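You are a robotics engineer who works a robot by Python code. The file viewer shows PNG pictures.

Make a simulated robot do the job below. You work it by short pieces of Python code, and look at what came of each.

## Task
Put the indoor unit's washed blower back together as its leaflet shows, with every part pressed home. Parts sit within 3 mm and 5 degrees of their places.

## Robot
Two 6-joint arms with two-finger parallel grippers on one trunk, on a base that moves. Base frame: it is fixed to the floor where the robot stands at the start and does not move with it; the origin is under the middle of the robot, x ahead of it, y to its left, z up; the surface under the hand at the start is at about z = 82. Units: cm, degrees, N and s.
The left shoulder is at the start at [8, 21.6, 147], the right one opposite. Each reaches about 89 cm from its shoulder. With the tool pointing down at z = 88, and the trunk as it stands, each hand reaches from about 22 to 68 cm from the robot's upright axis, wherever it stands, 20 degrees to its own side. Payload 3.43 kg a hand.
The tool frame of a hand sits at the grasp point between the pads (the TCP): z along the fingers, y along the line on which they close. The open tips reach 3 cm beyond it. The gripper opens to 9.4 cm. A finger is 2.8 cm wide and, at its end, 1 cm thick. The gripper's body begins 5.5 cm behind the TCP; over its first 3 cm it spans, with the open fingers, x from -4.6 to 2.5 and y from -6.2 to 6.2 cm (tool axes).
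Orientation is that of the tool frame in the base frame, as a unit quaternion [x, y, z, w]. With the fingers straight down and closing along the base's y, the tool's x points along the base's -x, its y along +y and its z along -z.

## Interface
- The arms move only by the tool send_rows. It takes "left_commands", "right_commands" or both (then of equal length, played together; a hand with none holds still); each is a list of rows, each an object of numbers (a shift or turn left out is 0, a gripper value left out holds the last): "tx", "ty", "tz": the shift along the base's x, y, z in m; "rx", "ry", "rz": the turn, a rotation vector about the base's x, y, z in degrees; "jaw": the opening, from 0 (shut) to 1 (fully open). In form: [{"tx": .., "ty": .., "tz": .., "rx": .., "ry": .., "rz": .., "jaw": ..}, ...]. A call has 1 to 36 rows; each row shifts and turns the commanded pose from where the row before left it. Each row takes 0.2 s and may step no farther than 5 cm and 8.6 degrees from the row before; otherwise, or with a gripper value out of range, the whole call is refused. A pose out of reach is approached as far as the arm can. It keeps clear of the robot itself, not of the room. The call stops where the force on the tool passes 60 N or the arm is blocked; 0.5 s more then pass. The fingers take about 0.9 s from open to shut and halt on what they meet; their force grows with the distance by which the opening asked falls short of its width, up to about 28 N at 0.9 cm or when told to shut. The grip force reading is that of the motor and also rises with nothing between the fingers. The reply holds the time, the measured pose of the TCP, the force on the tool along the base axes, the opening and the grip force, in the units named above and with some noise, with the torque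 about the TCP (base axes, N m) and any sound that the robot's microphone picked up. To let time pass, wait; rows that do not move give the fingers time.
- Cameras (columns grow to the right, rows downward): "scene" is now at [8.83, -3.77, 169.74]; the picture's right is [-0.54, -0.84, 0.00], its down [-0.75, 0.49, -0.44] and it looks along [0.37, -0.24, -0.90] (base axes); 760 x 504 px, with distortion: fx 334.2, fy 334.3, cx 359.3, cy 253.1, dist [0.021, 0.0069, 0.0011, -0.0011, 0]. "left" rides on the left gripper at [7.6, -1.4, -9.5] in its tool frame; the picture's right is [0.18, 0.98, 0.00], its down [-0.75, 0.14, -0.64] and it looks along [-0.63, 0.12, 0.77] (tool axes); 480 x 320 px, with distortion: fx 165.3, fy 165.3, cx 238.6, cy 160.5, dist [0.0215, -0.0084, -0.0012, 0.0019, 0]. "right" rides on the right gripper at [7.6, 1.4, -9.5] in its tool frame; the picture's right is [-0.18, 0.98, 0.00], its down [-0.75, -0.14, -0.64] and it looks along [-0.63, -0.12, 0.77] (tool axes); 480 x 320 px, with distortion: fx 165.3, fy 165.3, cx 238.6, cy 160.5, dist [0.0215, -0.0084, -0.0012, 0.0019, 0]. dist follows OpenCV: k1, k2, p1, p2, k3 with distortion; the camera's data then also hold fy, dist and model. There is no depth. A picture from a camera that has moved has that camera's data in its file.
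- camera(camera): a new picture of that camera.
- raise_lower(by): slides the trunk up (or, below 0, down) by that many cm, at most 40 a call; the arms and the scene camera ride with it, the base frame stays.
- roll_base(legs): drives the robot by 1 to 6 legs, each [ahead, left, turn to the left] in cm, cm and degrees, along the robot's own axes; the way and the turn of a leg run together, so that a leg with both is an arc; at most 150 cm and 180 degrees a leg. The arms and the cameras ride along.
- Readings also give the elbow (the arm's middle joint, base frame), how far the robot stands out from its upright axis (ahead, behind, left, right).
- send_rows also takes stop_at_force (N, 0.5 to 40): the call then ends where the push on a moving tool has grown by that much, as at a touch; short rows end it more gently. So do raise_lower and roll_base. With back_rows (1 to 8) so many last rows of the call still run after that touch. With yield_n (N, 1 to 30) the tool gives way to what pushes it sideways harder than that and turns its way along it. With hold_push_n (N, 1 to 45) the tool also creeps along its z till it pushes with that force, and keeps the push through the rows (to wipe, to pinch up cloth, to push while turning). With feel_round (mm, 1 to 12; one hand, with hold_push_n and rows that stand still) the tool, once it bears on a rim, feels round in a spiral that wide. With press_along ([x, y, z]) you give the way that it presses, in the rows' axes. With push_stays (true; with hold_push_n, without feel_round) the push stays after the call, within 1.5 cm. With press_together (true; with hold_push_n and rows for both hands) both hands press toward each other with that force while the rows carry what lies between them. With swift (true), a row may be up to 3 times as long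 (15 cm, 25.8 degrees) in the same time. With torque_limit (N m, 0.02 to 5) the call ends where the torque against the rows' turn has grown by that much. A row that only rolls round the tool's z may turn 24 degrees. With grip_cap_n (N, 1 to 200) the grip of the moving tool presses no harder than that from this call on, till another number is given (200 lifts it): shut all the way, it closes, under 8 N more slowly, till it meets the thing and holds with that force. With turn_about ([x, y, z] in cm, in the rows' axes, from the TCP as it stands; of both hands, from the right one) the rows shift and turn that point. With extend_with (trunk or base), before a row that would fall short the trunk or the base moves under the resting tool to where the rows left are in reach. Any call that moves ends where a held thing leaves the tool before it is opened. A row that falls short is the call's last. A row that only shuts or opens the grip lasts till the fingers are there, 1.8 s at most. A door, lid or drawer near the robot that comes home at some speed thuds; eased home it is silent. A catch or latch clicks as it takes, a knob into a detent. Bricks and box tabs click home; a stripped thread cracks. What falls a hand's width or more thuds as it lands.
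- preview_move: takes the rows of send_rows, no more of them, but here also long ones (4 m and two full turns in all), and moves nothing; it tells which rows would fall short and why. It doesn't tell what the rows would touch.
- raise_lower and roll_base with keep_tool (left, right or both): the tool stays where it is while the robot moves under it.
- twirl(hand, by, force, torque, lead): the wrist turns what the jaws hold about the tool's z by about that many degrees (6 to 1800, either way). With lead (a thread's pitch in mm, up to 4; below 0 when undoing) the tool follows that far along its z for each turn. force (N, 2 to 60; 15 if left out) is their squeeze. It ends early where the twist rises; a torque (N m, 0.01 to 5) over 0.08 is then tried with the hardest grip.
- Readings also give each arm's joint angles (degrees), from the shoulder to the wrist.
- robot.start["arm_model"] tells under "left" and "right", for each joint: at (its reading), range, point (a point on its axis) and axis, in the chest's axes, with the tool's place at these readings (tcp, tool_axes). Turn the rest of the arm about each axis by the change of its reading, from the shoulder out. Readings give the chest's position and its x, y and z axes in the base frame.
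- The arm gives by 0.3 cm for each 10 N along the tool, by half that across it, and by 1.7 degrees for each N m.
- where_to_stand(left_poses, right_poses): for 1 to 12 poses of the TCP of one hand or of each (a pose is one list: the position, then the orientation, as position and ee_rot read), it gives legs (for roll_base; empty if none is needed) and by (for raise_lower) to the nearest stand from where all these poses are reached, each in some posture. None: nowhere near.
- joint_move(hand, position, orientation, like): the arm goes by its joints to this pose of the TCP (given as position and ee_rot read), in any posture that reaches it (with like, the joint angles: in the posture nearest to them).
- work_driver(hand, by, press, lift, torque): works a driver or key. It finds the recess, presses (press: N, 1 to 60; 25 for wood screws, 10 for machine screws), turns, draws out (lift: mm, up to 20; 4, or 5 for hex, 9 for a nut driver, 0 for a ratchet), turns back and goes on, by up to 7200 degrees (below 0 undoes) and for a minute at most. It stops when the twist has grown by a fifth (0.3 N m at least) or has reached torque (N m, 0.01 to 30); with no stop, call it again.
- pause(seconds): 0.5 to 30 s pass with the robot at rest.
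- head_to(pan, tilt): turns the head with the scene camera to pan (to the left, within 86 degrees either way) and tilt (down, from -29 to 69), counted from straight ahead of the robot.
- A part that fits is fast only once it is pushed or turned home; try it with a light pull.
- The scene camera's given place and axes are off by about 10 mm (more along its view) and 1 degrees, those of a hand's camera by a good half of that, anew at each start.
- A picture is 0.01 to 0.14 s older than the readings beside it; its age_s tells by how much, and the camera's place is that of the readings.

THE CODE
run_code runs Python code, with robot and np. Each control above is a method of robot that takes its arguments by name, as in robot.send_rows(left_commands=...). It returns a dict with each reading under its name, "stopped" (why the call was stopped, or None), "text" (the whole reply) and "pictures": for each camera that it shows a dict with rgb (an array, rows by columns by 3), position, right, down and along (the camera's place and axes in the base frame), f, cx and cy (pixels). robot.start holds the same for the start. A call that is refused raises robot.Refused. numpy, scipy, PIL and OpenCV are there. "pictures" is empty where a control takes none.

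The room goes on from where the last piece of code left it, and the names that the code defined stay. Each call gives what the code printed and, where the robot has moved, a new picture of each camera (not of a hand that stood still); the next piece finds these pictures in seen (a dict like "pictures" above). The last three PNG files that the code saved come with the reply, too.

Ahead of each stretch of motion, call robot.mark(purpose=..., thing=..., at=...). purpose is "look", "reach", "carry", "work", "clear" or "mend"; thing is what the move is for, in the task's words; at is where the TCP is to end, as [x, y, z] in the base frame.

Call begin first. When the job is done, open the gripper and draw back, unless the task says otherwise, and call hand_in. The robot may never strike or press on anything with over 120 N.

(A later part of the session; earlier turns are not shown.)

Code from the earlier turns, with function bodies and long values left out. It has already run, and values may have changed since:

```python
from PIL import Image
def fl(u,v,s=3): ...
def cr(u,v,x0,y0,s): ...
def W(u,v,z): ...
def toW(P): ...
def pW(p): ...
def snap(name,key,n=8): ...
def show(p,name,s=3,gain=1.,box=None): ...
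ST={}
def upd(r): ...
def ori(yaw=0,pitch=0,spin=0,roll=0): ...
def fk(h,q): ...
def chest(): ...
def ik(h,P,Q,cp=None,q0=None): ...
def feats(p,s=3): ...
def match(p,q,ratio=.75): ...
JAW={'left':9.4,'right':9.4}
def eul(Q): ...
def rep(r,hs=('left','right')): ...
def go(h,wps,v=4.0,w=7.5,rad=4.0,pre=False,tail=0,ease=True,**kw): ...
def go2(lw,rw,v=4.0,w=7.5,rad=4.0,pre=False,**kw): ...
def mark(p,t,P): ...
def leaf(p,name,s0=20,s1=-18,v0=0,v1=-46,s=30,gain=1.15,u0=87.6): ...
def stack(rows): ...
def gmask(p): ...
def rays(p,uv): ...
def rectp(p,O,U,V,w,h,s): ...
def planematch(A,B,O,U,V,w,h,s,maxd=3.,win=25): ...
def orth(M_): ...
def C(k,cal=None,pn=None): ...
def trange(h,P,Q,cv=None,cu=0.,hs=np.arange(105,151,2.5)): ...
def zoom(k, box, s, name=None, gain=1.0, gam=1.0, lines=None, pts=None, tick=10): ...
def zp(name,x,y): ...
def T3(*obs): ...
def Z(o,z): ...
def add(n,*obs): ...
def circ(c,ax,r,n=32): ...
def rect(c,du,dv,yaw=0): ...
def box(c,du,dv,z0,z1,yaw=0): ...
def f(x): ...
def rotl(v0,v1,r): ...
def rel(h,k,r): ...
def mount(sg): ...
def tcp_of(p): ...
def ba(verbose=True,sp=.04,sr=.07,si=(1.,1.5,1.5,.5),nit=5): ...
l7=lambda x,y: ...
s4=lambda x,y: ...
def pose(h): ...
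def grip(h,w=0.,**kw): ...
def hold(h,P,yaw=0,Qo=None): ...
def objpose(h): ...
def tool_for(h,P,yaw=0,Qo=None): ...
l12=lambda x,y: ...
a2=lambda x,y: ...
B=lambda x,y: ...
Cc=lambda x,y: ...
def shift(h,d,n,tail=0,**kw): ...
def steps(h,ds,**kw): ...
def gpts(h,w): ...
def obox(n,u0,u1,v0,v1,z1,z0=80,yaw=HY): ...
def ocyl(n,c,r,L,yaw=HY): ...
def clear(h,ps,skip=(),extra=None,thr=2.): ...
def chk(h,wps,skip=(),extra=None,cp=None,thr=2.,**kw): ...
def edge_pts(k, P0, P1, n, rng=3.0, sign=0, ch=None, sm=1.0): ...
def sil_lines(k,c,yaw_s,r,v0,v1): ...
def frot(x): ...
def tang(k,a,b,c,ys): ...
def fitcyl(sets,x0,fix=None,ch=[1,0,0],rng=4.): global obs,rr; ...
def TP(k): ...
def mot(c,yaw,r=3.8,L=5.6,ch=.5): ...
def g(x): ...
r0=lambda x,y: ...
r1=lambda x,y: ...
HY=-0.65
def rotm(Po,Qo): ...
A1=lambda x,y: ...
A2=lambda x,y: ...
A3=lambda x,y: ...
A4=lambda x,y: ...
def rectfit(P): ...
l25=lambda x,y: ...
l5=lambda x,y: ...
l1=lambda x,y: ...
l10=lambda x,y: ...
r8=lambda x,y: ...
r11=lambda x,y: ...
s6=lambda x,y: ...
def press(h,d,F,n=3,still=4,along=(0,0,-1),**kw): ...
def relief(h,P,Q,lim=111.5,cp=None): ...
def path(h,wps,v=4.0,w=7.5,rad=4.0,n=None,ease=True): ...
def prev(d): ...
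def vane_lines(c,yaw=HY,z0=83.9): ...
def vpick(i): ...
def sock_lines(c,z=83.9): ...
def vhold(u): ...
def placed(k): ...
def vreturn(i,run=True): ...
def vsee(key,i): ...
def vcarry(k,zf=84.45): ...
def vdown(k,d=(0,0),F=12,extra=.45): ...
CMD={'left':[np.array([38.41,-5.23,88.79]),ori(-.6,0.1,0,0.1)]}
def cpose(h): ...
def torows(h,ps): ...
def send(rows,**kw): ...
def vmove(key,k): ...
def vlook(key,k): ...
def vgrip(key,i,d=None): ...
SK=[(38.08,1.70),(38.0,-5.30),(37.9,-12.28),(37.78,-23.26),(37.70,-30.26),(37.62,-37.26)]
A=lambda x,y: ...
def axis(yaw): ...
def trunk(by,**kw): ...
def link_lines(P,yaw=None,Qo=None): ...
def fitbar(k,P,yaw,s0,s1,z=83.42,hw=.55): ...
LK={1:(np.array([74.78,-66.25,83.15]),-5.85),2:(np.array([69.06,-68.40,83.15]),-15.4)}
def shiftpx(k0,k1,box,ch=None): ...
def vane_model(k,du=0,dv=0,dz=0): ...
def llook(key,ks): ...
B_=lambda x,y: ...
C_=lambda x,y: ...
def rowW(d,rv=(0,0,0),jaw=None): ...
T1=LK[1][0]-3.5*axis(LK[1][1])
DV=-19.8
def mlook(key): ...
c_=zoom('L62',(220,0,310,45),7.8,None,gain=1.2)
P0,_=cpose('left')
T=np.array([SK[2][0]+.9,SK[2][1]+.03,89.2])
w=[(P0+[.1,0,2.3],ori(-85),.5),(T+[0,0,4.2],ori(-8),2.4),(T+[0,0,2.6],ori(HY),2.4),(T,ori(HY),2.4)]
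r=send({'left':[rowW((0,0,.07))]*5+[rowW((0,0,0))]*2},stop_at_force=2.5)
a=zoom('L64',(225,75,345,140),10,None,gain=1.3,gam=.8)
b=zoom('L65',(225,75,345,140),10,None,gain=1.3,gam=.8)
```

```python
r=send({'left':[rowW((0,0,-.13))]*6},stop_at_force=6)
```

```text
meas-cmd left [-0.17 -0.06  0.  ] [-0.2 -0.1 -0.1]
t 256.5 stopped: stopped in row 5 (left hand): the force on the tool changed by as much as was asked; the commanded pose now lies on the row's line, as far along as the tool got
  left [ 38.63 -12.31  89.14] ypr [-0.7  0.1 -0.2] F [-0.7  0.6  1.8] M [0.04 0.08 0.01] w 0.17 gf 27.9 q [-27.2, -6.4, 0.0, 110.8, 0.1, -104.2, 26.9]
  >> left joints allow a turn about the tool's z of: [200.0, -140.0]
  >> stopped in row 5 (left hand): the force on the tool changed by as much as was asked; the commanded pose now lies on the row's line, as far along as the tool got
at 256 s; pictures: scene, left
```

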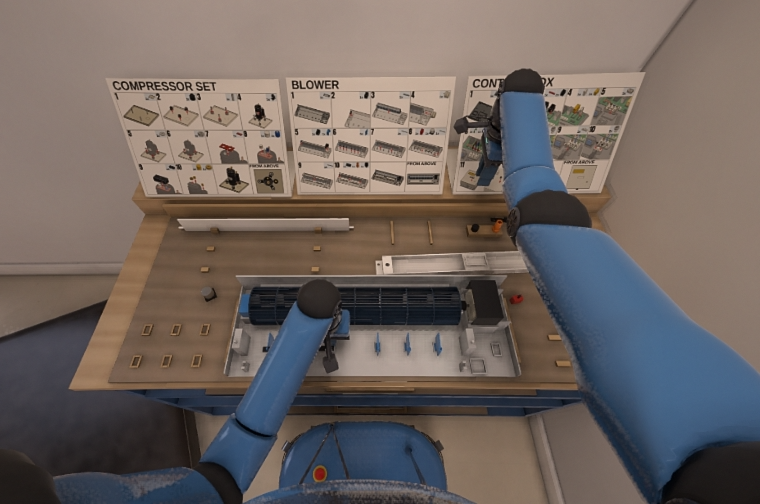

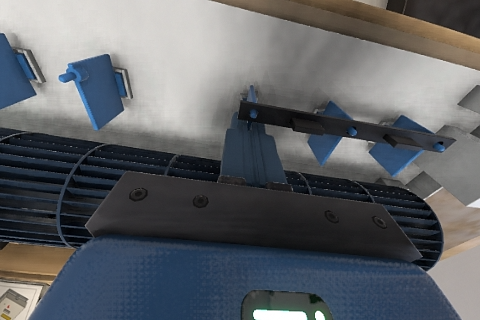

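```python
r=send({'left':[rowW((.05,.03,-.15))]+[rowW((0,0,-.15))]*5},stop_at_force=10)
```

```text
meas-cmd left [-0.11 -0.04  0.  ] [ 0.2  0.2 -0.1]
t 257.9 stopped: stopped in row 4 (left hand): the force on the tool changed by as much as was asked; the commanded pose now lies on the row's line, as far along as the tool got
  left [ 38.74 -12.26  89.12] ypr [-0.7 -0.2  0.2] F [0.7 1.3 2.6] M [0.01 0.04 0.03] w 0.17 gf 27.3 q [-27.4, -6.1, 0.0, 110.5, -0.1, -104.6, 27.0]
  >> left joints allow a turn about the tool's z of: [200.0, -140.0]
  >> stopped in row 4 (left hand): the force on the tool changed by as much as was asked; the commanded pose now lies on the row's line, as far along as the tool got
at 258 s; pictures: scene
```

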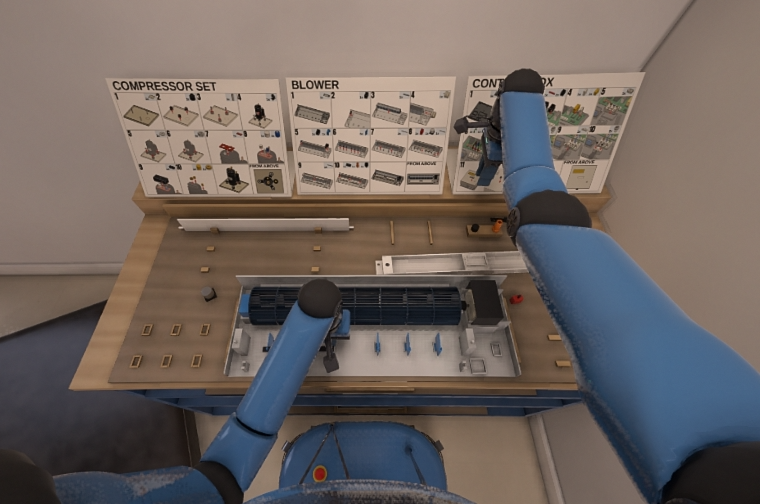

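```python
r=send({'left':[rowW((0,0,.22))]*2+[rowW((0,0,0))]*2})
print([l for l in r['text'].split('\n') if 'left_mean' in l])
snap('left','L66')
r=send({'left':[rowW((0,0,-.25))]*5},stop_at_force=12)
snap('left','L67')
a=zoom('L66',(225,75,345,140),10,None,gain=1.3,gam=.8); b=zoom('L67',(225,75,345,140),10,None,gain=1.3,gam=.8)
Image.fromarray(stack([[a],[b]])).save('a.png')
```

```text
meas-cmd left [ 0.1  -0.11  0.19] [ 0.2  0.1 -0. ]
t 258.7 stopped: None
  left [ 38.95 -12.33  89.75] ypr [-0.7 -0.1  0.2] F [-0.2  0.6  0.2] M [-0.01  0.01  0.02] w 0.17 gf 28.0 q [-27.5, -6.0, 0.0, 111.2, -0.1, -105.3, 27.1]
  >> left joints allow a turn about the tool's z of: [200.0, -140.0]
['left_mean force: [-0.24, 0.43, 0.06]']
  meas-cmd left [ 0.09 -0.    0.  ] [-0.   0.6 -0.1]
t 260.3 stopped: stopped in row 5 (left hand): the force on the tool changed by as much as was asked; the commanded pose now lies on the row's line, as far along as the tool got
  left [ 38.94 -12.22  89.22] ypr [-0.7 -0.6 -0. ] F [-1.8  0.4  1.7] M [ 0.03  0.12 -0.04] w 0.17 gf 27.9 q [-27.0, -5.9, 0.0, 110.3, 0.3, -104.9, 26.7]
  >> left joints allow a turn about the tool's z of: [190.0, -140.0]
  >> stopped in row 5 (left hand): the force on the tool changed by as much as was asked; the commanded pose now lies on the row's line, as far along as the tool got
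at 260 s; pictures: scene, a.png
```

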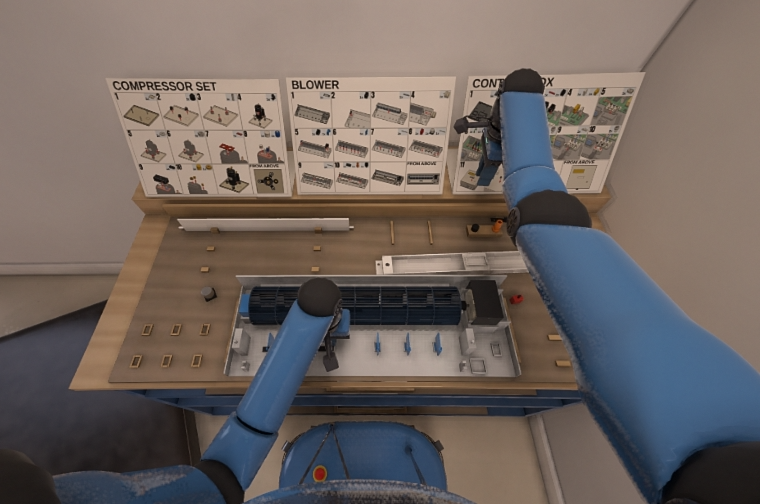

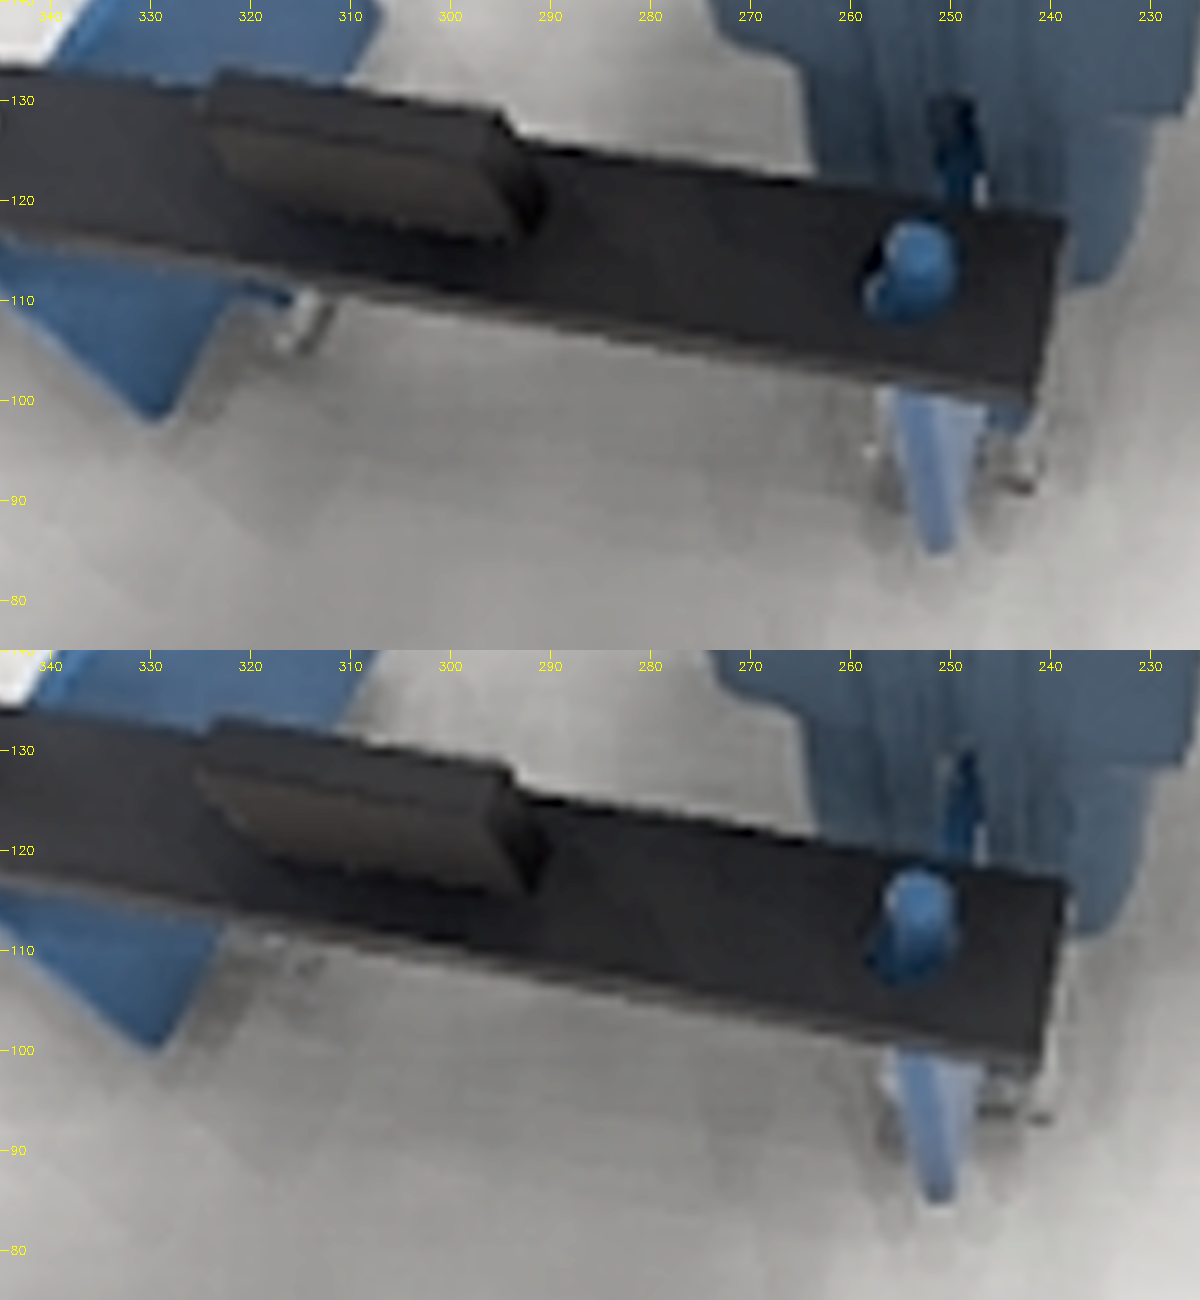

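```python
r=send({'left':[rowW((-.16,0,.12)),rowW((0,0,0))]+[rowW((0,0,-.2))]*7},stop_at_force=18)
snap('left','L68'); zoom('L68',(225,75,345,140),10,'a.png',gain=1.3,gam=.8)
```

```text
meas-cmd left [ 0.1  -0.06  0.  ] [ 0.   0.3 -0.1]
t 262.4 stopped: stopped in row 8 (left hand): the force on the tool changed by as much as was asked; the commanded pose now lies on the row's line, as far along as the tool got
  left [ 38.79 -12.28  89.22] ypr [-0.7 -0.3  0. ] F [ 0.9 -0.   2.1] M [-0.    0.01  0.03] w 0.17 gf 28.1 q [-27.2, -6.2, 0.0, 110.6, 0.1, -104.6, 26.8]
  >> left joints allow a turn about the tool's z of: [200.0, -140.0]
  >> stopped in row 8 (left hand): the force on the tool changed by as much as was asked; the commanded pose now lies on the row's line, as far along as the tool got
at 262 s; pictures: scene, a.png
```

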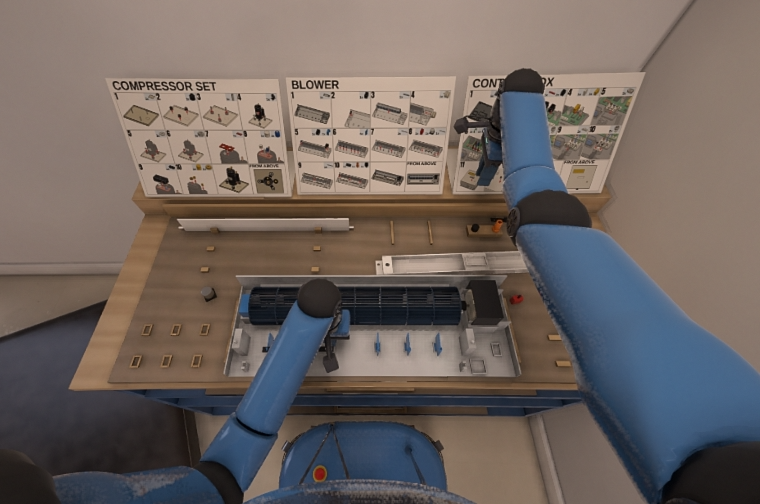

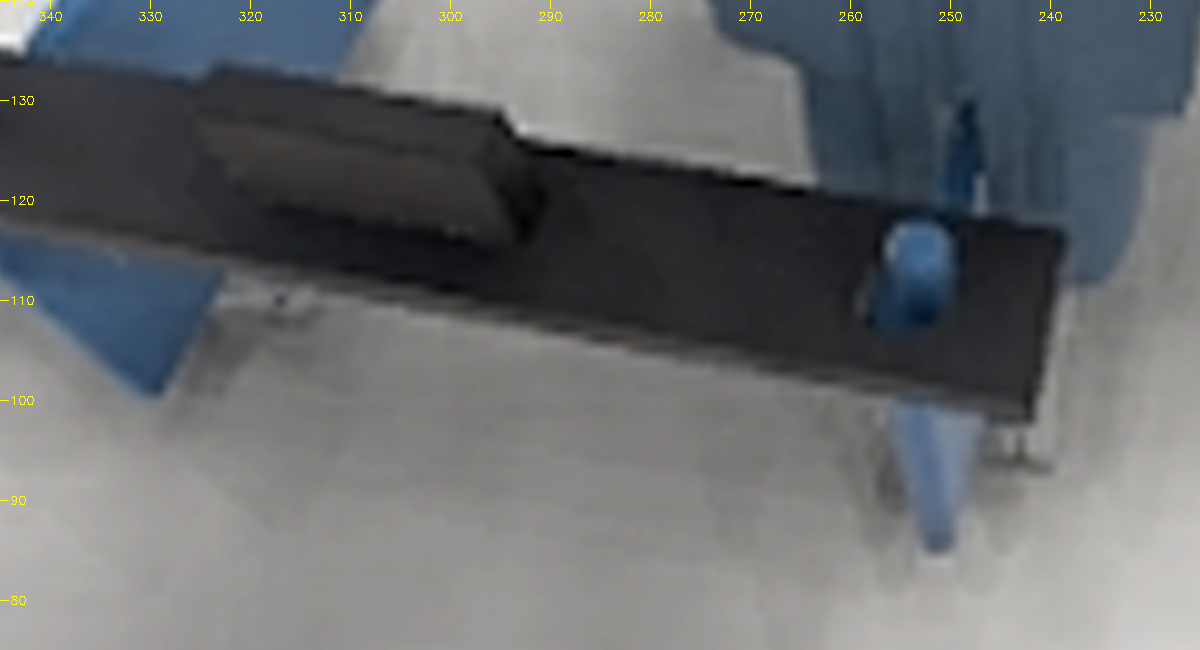

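```python
r=send({'left':[{'jaw':1.4/9.4}]+[rowW((0,0,0))]*4})
snap('left','L69')
r=send({'left':[{'jaw':0.}]})
snap('left','L70')
a=zoom('L69',(225,75,345,160),8,None,gain=1.3,gam=.8); b=zoom('L70',(225,75,345,160),8,None,gain=1.3,gam=.8)
Image.fromarray(stack([[a],[b]])).save('a.png')
```

```text
meas-cmd left [ 0.07  0.1  -0.29] [ 0.   0.2 -0.1]
t 263.9 stopped: None
  left [ 38.76 -12.12  88.93] ypr [-0.8 -0.2  0. ] F [-0.6  1.2 -0.2] M [0.04 0.03 0.02] w 1.39 gf 0.2 q [-27.2, -6.3, 0.0, 110.5, 0.1, -104.3, 26.9]
  >> left joints allow a turn about the tool's z of: [200.0, -140.0]
  meas-cmd left [ 0.03  0.13 -0.25] [ 0.   0.3 -0.1]
t 264.7 stopped: None
  left [ 38.72 -12.09  88.97] ypr [-0.8 -0.3  0. ] F [ 0.6  0.4 -0.3] M [0.01 0.03 0.  ] w 0.2 gf 27.5 q [-27.2, -6.3, 0.0, 110.5, 0.1, -104.4, 26.9]
  >> left joints allow a turn about the tool's z of: [200.0, -140.0]
  >> heard: snap
at 265 s; pictures: scene, a.png
```

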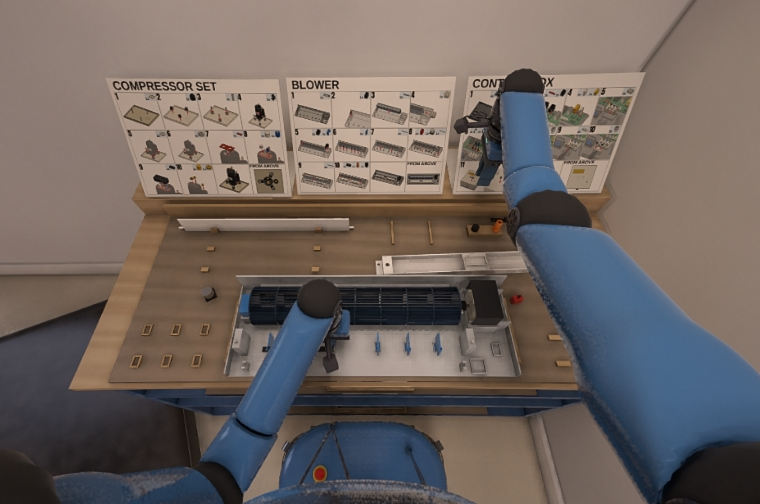

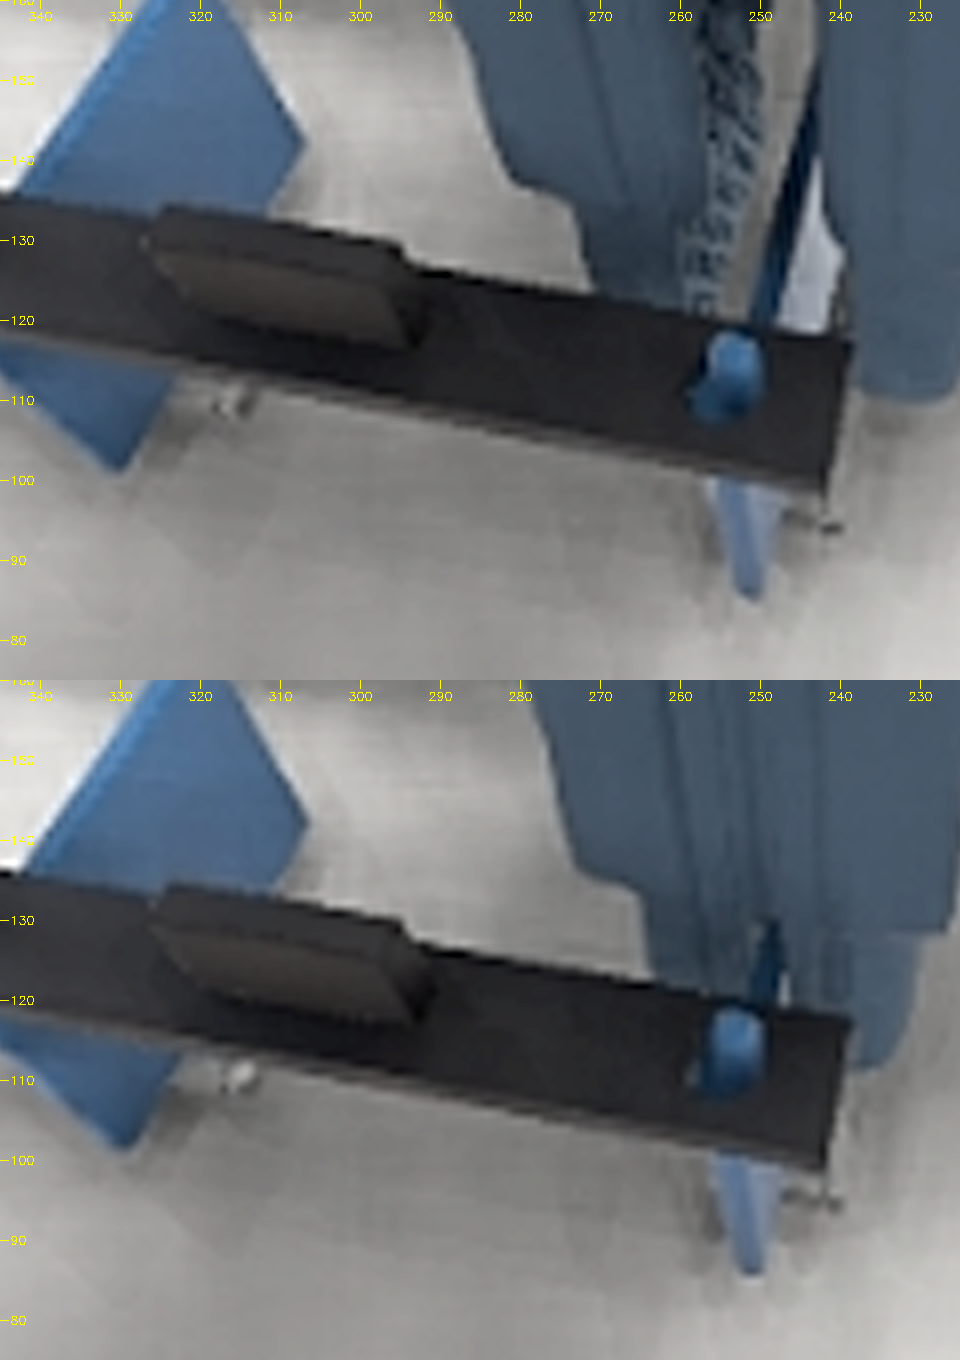

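```python
CMD['left'][0]+=[.03,.06,-.22]
def hop(k,key):
    P0,Q0=cpose('left'); T=np.array([SK[k][0]+.88,SK[k][1]+.05,89.1]); s=np.sign(T[1]-P0[1])
    w=[(P0+[0,0,3.6],ori(HY),2.4),(T+[0,0,3.6],ori(HY),2.4),(T,ori(HY),2.4)]
    JAW['left']=2.4; mark('mend','vane',T)
    send({'left':[{'jaw':2.4/9.4}]+torows('left',path('left',w,[1.8,2.6,1.4],7.5,1.2))})
    snap('left',key); zoom(key,(215,70,295,165),9,'a.png',gain=1.2,lines=vane_model(k))
hop(1,'L71')
```

```text
meas-cmd left [ 0.03 -0.11  0.04] [-0.   0.4 -0.1]
t 267.3 stopped: None
  left [38.91 -5.36 89.14] ypr [-0.7 -0.4 -0. ] F [ 0.6  0.9 -0.2] M [ 0.04 -0.01 -0.01] w 2.38 gf 0.0 q [-14.7, -10.0, 0.0, 114.3, 0.1, -104.6, 14.4]
  >> left joints allow a turn about the tool's z of: [180.0, -150.0]
at 267 s; pictures: scene, left, a.png
```

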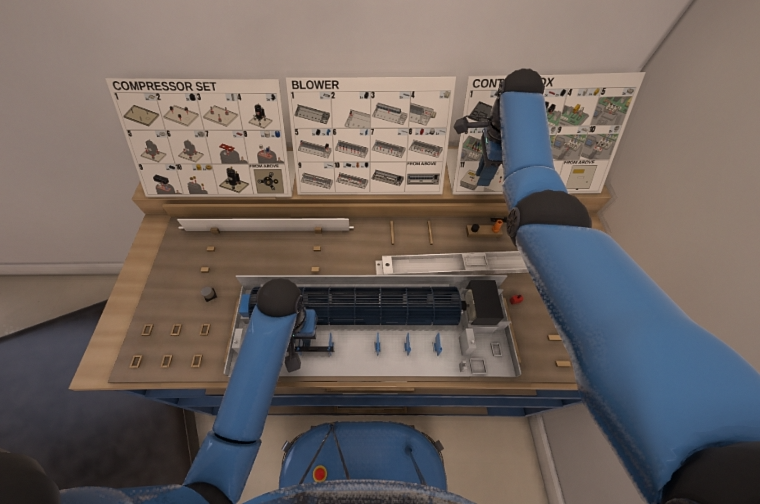

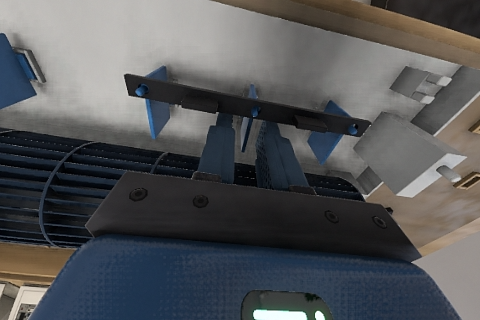

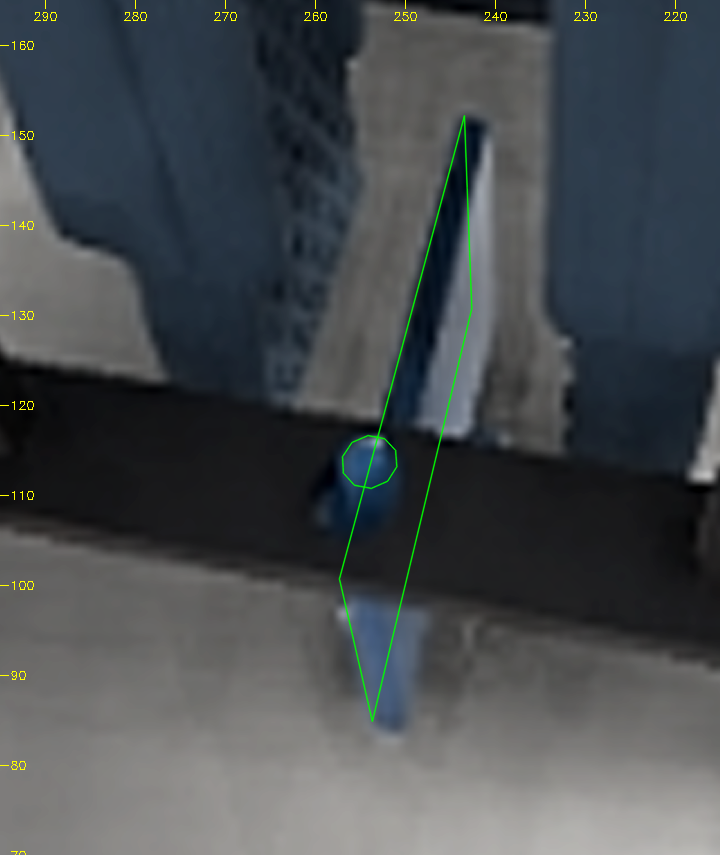

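```python
r=send({'left':[rowW((0,.06,0),jaw=0.),{'jaw':0.}]})
```

```text
meas-cmd left [-0.12 -0.13  0.11] [ 0.1  0.6 -0.2]
t 268.3 stopped: None
  left [38.76 -5.32 89.21] ypr [-0.9 -0.6  0.1] F [0.1 0.7 0.2] M [ 0.05  0.07 -0.05] w 0.2 gf 28.3 q [-14.7, -10.0, 0.0, 114.3, 0.1, -104.8, 14.2]
  >> left joints allow a turn about the tool's z of: [180.0, -150.0]
  >> heard: snap
at 268 s; pictures: scene, left
```

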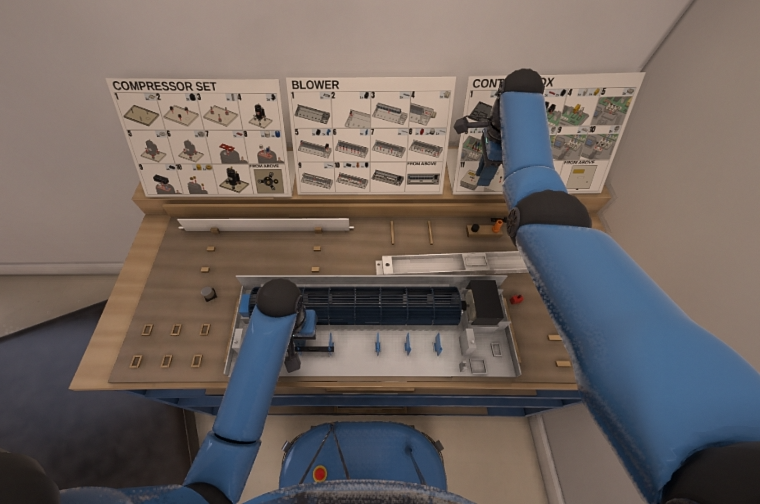

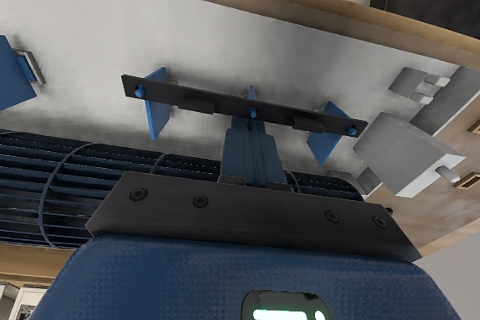

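```python
zoom('L33',(125,98,185,135),20,'a.png',gain=1.5,gam=.8)
zoom('L57',(0,55,80,120),14,'b.png',gain=1.4,gam=.8)
zoom('S29',(163,248,195,276),30,'c.png',gain=1.5,gam=.8)
```

```text
at 268 s; pictures: a.png, b.png, c.png
```

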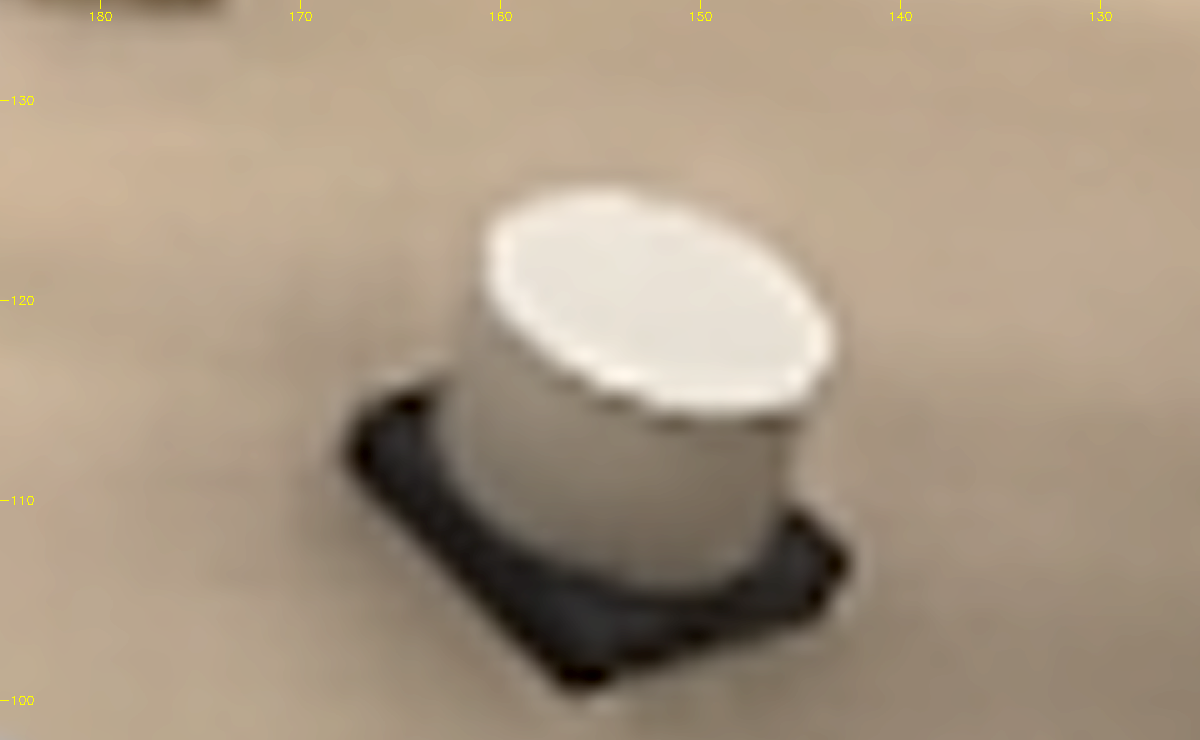

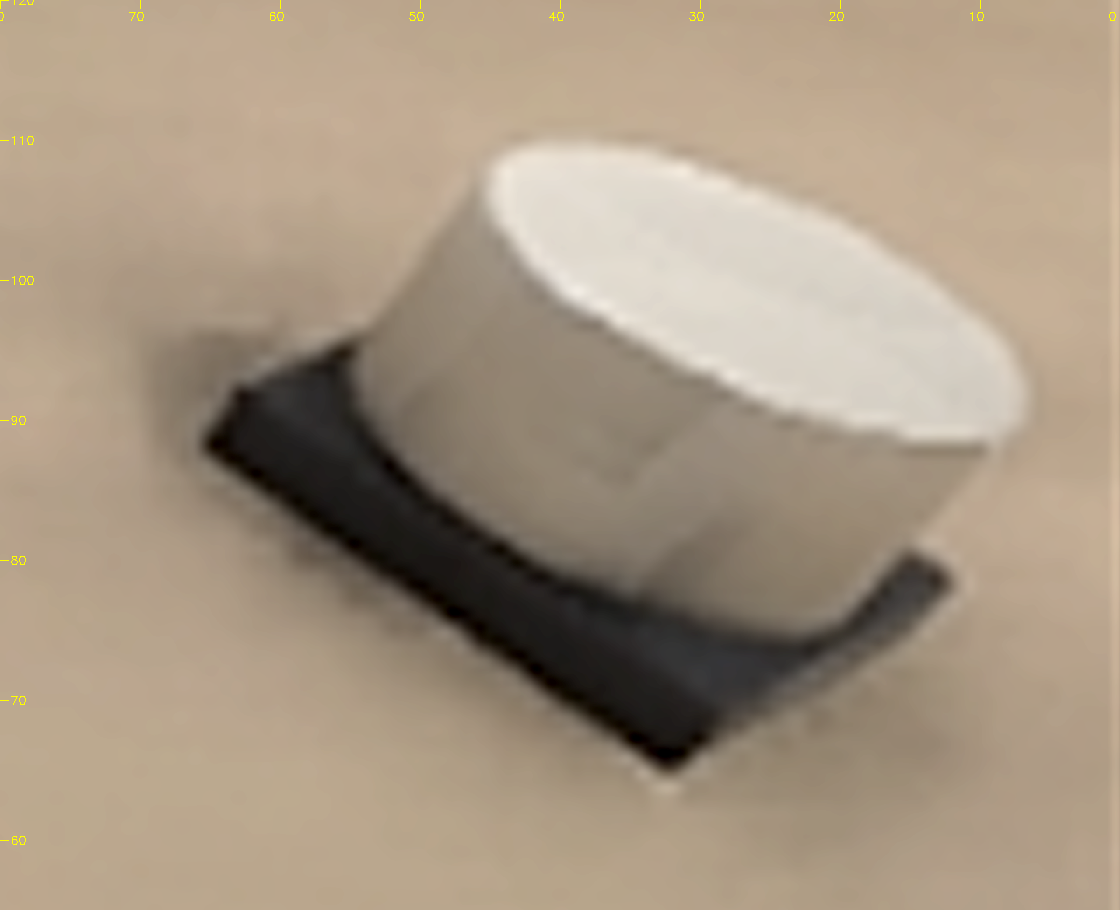

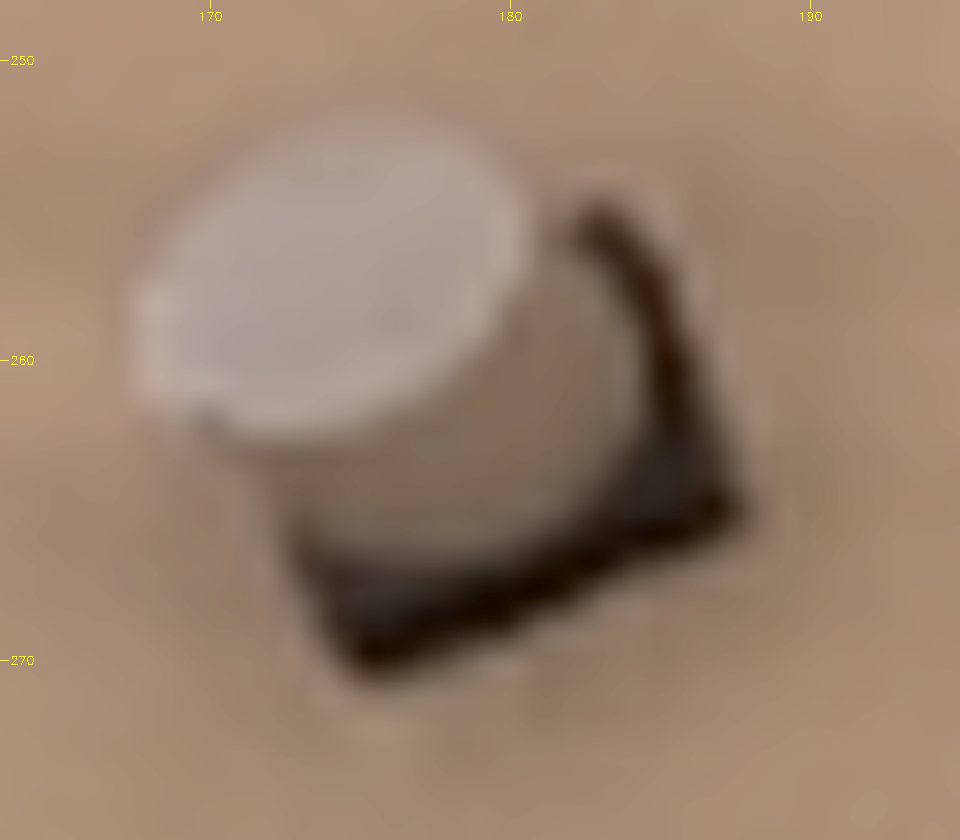

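```python
A=lambda x,y:zp('a.png',x,y);B_=lambda x,y:zp('b.png',x,y);C_=lambda x,y:zp('c.png',x,y)
print('near corner',T3(A(577,693),B_(668,775),C_(368,685)))
print('left corner',T3(A(343,460),B_(203,443)), 'right corner',T3(A(818,612),C_(745,528)))
print('left top',T3(A(355,415),B_(240,388)),'right top',T3(A(853,562),B_(955,580)))
print('top',T3(A(660,302),B_(745,285),C_(335,278)))
for o in[(A,[(343,460),(577,693),(818,612)]),(B_,[(203,443),(668,775)]),(C_,[(368,685),(745,528)])]:
    X=np.array([Z(o[0](*p),83.15) for p in o[1]]); d=np.diff(X,axis=0); print(X,np.linalg.norm(d,axis=1).round(2),np.degrees(np.arctan2(d[:,1],d[:,0])).round(1))
print([Z(A(*p),85.75) for p in[(487,260),(833,345)]])
```

```text
near corner (array([50.15, 20.46, 83.23]), [[0.3, -0.0], [-0.3, 0.6], [0.1, 0.2]])
left corner (array([52.56, 21.78, 83.16]), [[-0.0, 0.1], [0.0, -0.2]]) right corner (array([51.5 , 18.2 , 83.12]), [[0.0, 0.1], [0.0, 0.0]])
left top (array([52.53, 21.79, 83.77]), [[-0.0, 0.3], [-0.0, -0.5]]) right top (array([51.41, 18.13, 83.86]), [[-0.0, 0.2], [-0.0, -0.4]])
top (array([51.99, 19.95, 85.88]), [[0.1, 0.3], [-0.1, -0.2], [0.1, 0.1]])
[[52.53 21.78 83.15]
 [50.23 20.38 83.15]
 [51.46 18.21 83.15]] [2.69 2.49] [-148.7  -60.5]
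[[52.6  21.75 83.15]
 [50.14 20.45 83.15]] [2.78] [-152.1]
[[50.24 20.54 83.15]
 [51.5  18.19 83.15]] [2.67] [-61.8]
[array([52.35, 21.16, 85.75]), array([51.8 , 18.65, 85.75])]
at 268 s; pictures: none, as the robot has not moved
```

```python
STP=np.array([51.98,19.97,83.15]); SY=29.
print(ik('left',(52,20,87.4),ori(SY),[2.9,-39,127.7]),ik('left',(52,20,91.5),ori(SY),[2.9,-39,127.7]))
P0,Q0=cpose('left')
w=[(P0+[0,0,5.],ori(HY),2.4),(np.array([39.2,2,97.5]),ori(3),3),(np.array([42,14,100.]),ori(10),4),(np.array([STP[0],STP[1]-DV,105.8]),ori(SY),5.4)]
JAW['left']=2.4; chk('left',w,v=[2,3.5,4.2,4.2],rad=2.5,thr=2.5); print(eul(path('left',w)[-1][1]))
mark('clear','vane',w[-1][0])
r=send({'left':[{'jaw':2.4/9.4}]+torows('left',path('left',w,[2,3.5,4.2,4.2],7.5,2.5))})
```

```text
(array([  42.6,   36.3,    0. ,   73.5,   -0. , -109.7,  -13.4]), 0.0, array([ 29. ,  -1. , 100.7])) (array([  42.6,   38.2,    0. ,   77.4,   -0. , -115. ,  -13.4]), 0.3, array([ 29.6,  -0.4, 101.5]))
left 16 rows; short: [] end q [  42.7   35.2    0.    83.3   -0.  -112.9  -13.4] clear {'rotor': (1.61, 1, 'finger'), 'p1': (0.74, 1, 'finger'), 'link2': (0.24, 0, 'finger')}
[28.9  5.3  1.3]
  meas-cmd left [-0.33 -0.07  0.29] [-0.   0.  -0.1]
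t 272.7 stopped: None
  left [ 51.65  39.7  106.09] ypr [28.8  5.3  1.3] F [ 0.1  0.4 -0.5] M [-0.04  0.   -0.02] w 5.4 gf 0.1 q [42.9, 35.1, 0.0, 84.0, 0.1, -113.6, -13.7]
  >> left joints allow a turn about the tool's z of: [150.0, -180.0]
at 273 s; pictures: scene, left
```

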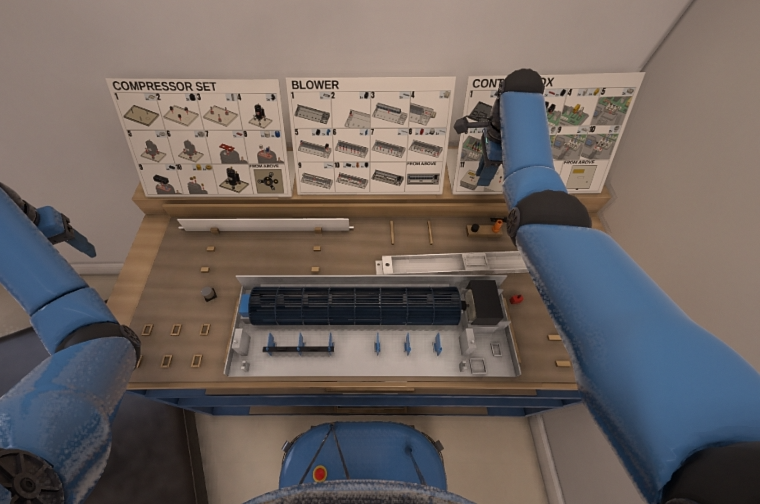

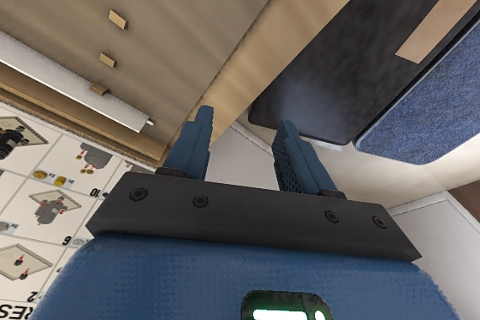

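```python
def roll(dv,**kw):
    c0=chest()[0]; r=robot.roll_base(legs=[[0,float(dv),0]],**kw); upd(r); rep(r); CMD.clear(); print('chest',chest()[0].round(2),ST['robot x, y, heading']); return r
mark('reach','link bar',T1)
roll(DV)
snap('scene','S33');snap('right','R36');snap('left','L72')
zoom('R36',(170,0,330,130),8,'a.png',gain=2.4,gam=.8,lines=link_lines(*LK[1]))
```

```text
t 274.9 stopped: None
  left [ 51.84  19.86 106.16] ypr [28.5  5.4  1.4] F [ 0.4 -1.   0. ] M [0.   0.   0.01] w 5.4 gf 0.1 q [42.8, 35.0, 0.0, 84.2, 0.1, -113.6, -13.6]
  right [ 74.28 -69.73 104.35] ypr [-95.5  -0.2  -0.4] F [ 0.5 -0.1 -0.7] M [-0.02  0.03  0.  ] w 2.2 gf 0.0 q [7.9, 57.5, 0.0, 38.1, 0.0, -96.0, 87.3]
chest [  2.81 -38.91 141.87] [-4.76, -38.51, -11.1]
at 275 s; pictures: scene, right, left, a.png
```

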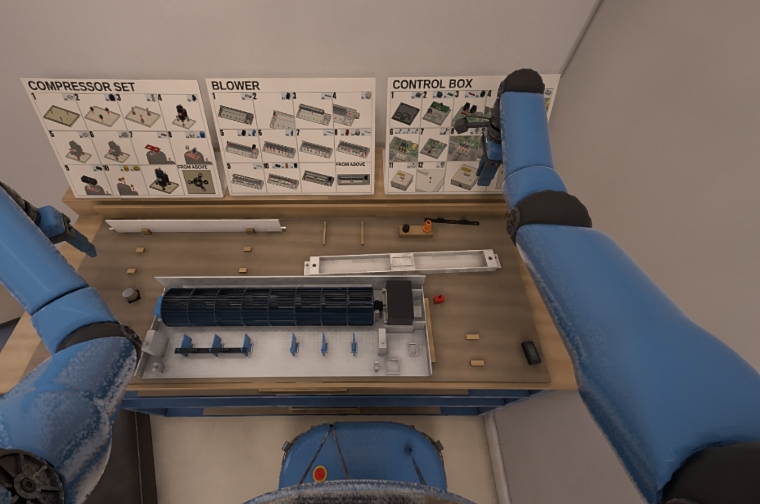

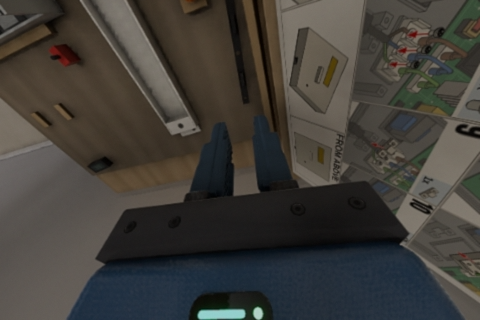

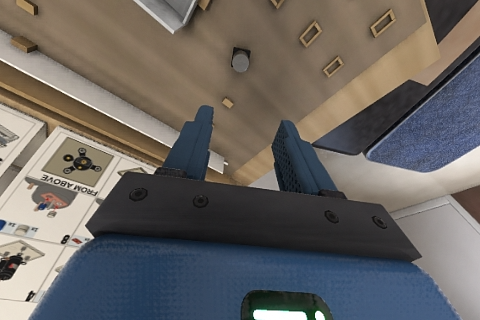

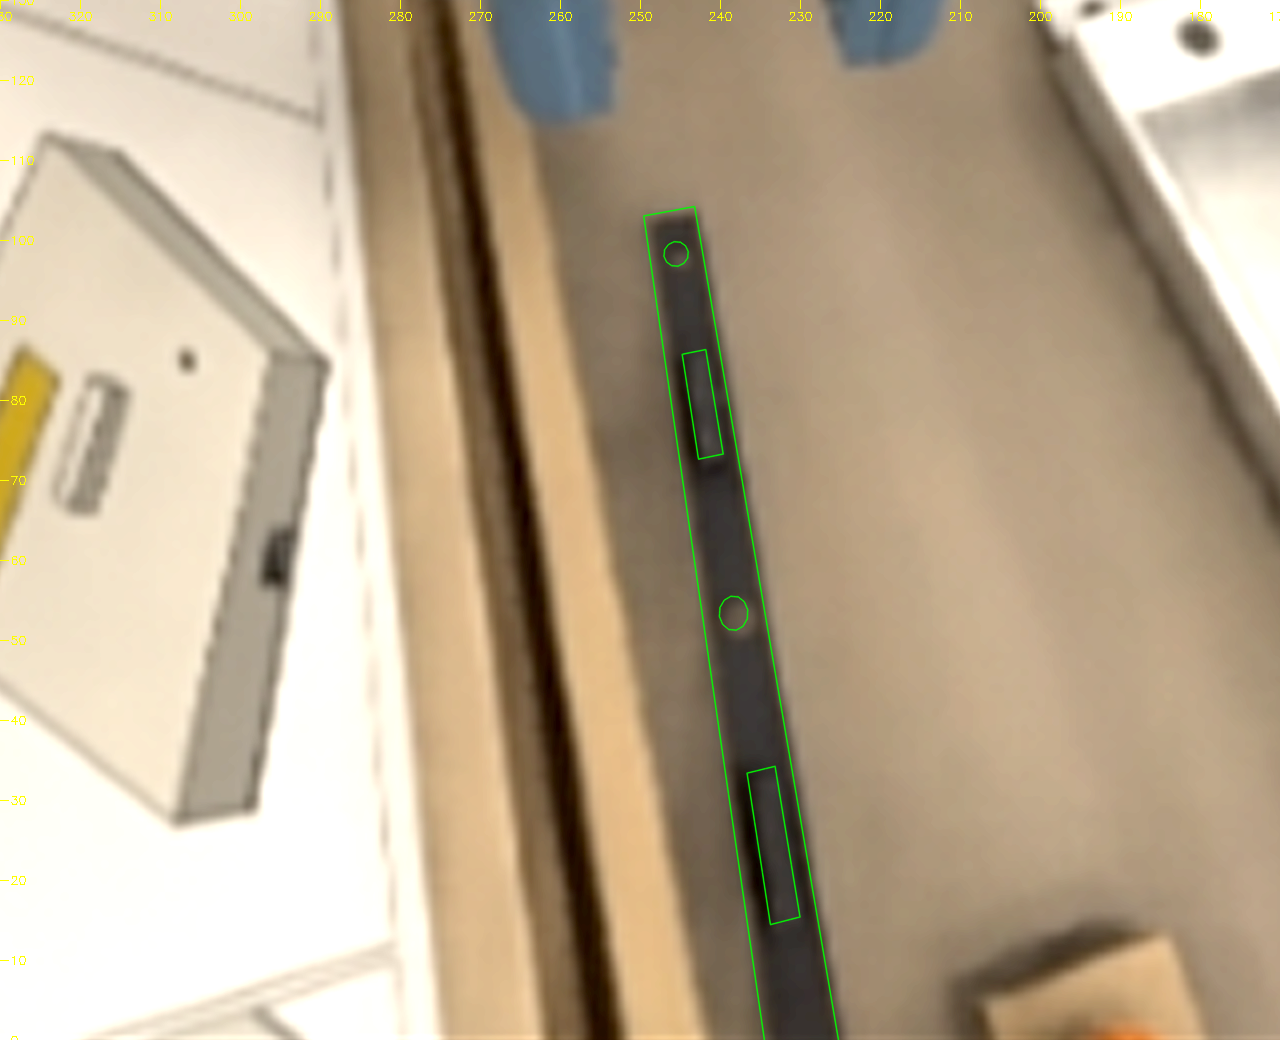

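```python
o1=[zp('a.png',*p) for p in[(535,150),(590,400),(690,950)]]
zoom('R29',(300,0,420,160),6,'b.png',gain=2.2,gam=.8)
for z in(84.5,85,85.5,86,86.5,87):
    print(z,[Z(o,z)[:2] for o in o1],Z(('R27',400-385/6.5,150-500/6.5),z)[:2])
print(eul(pose('right')[1]))
```

```text
84.5 [array([ 76.65, -76.06]), array([ 76.6 , -70.47]), array([ 76.84, -61.87])] [ 78.44 -66.99]
85 [array([ 76.64, -75.83]), array([ 76.6 , -70.33]), array([ 76.83, -61.88])] [ 78.2  -66.81]
85.5 [array([ 76.64, -75.6 ]), array([ 76.59, -70.2 ]), array([ 76.82, -61.89])] [ 77.97 -66.64]
86 [array([ 76.63, -75.37]), array([ 76.59, -70.06]), array([ 76.81, -61.9 ])] [ 77.74 -66.46]
86.5 [array([ 76.63, -75.14]), array([ 76.58, -69.93]), array([ 76.8 , -61.91])] [ 77.51 -66.28]
87 [array([ 76.62, -74.91]), array([ 76.58, -69.79]), array([ 76.79, -61.92])] [ 77.27 -66.1 ]
[-95.5  -0.2  -0.4]
at 275 s; pictures: b.png
```

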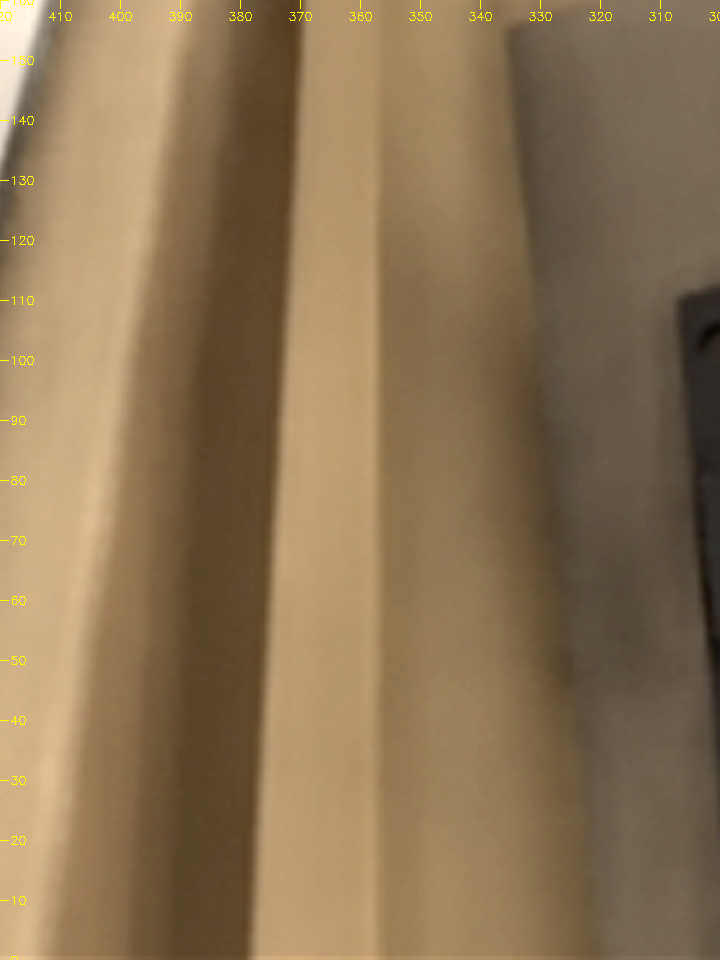

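```python
for z in(88,88.3,88.6): print(z,Z(('R29',357,80),z),Z(('R29',375,70),z))
print(Z(('R29',328,80),83.15))
zoom('R27',(255,100,325,200),10,'a.png',gain=3,gam=.8)
zoom('L72',(255,105,350,205),10,'b.png',gain=1.5,gam=.8)
```

```text
88 [ 76.93 -70.98  88.  ] [ 77.94 -70.83  88.  ]
88.3 [ 76.78 -70.82  88.3 ] [ 77.77 -70.67  88.3 ]
88.6 [ 76.64 -70.67  88.6 ] [ 77.6  -70.52  88.6 ]
[ 76.85 -72.34  83.15]
at 275 s; pictures: a.png, b.png
```

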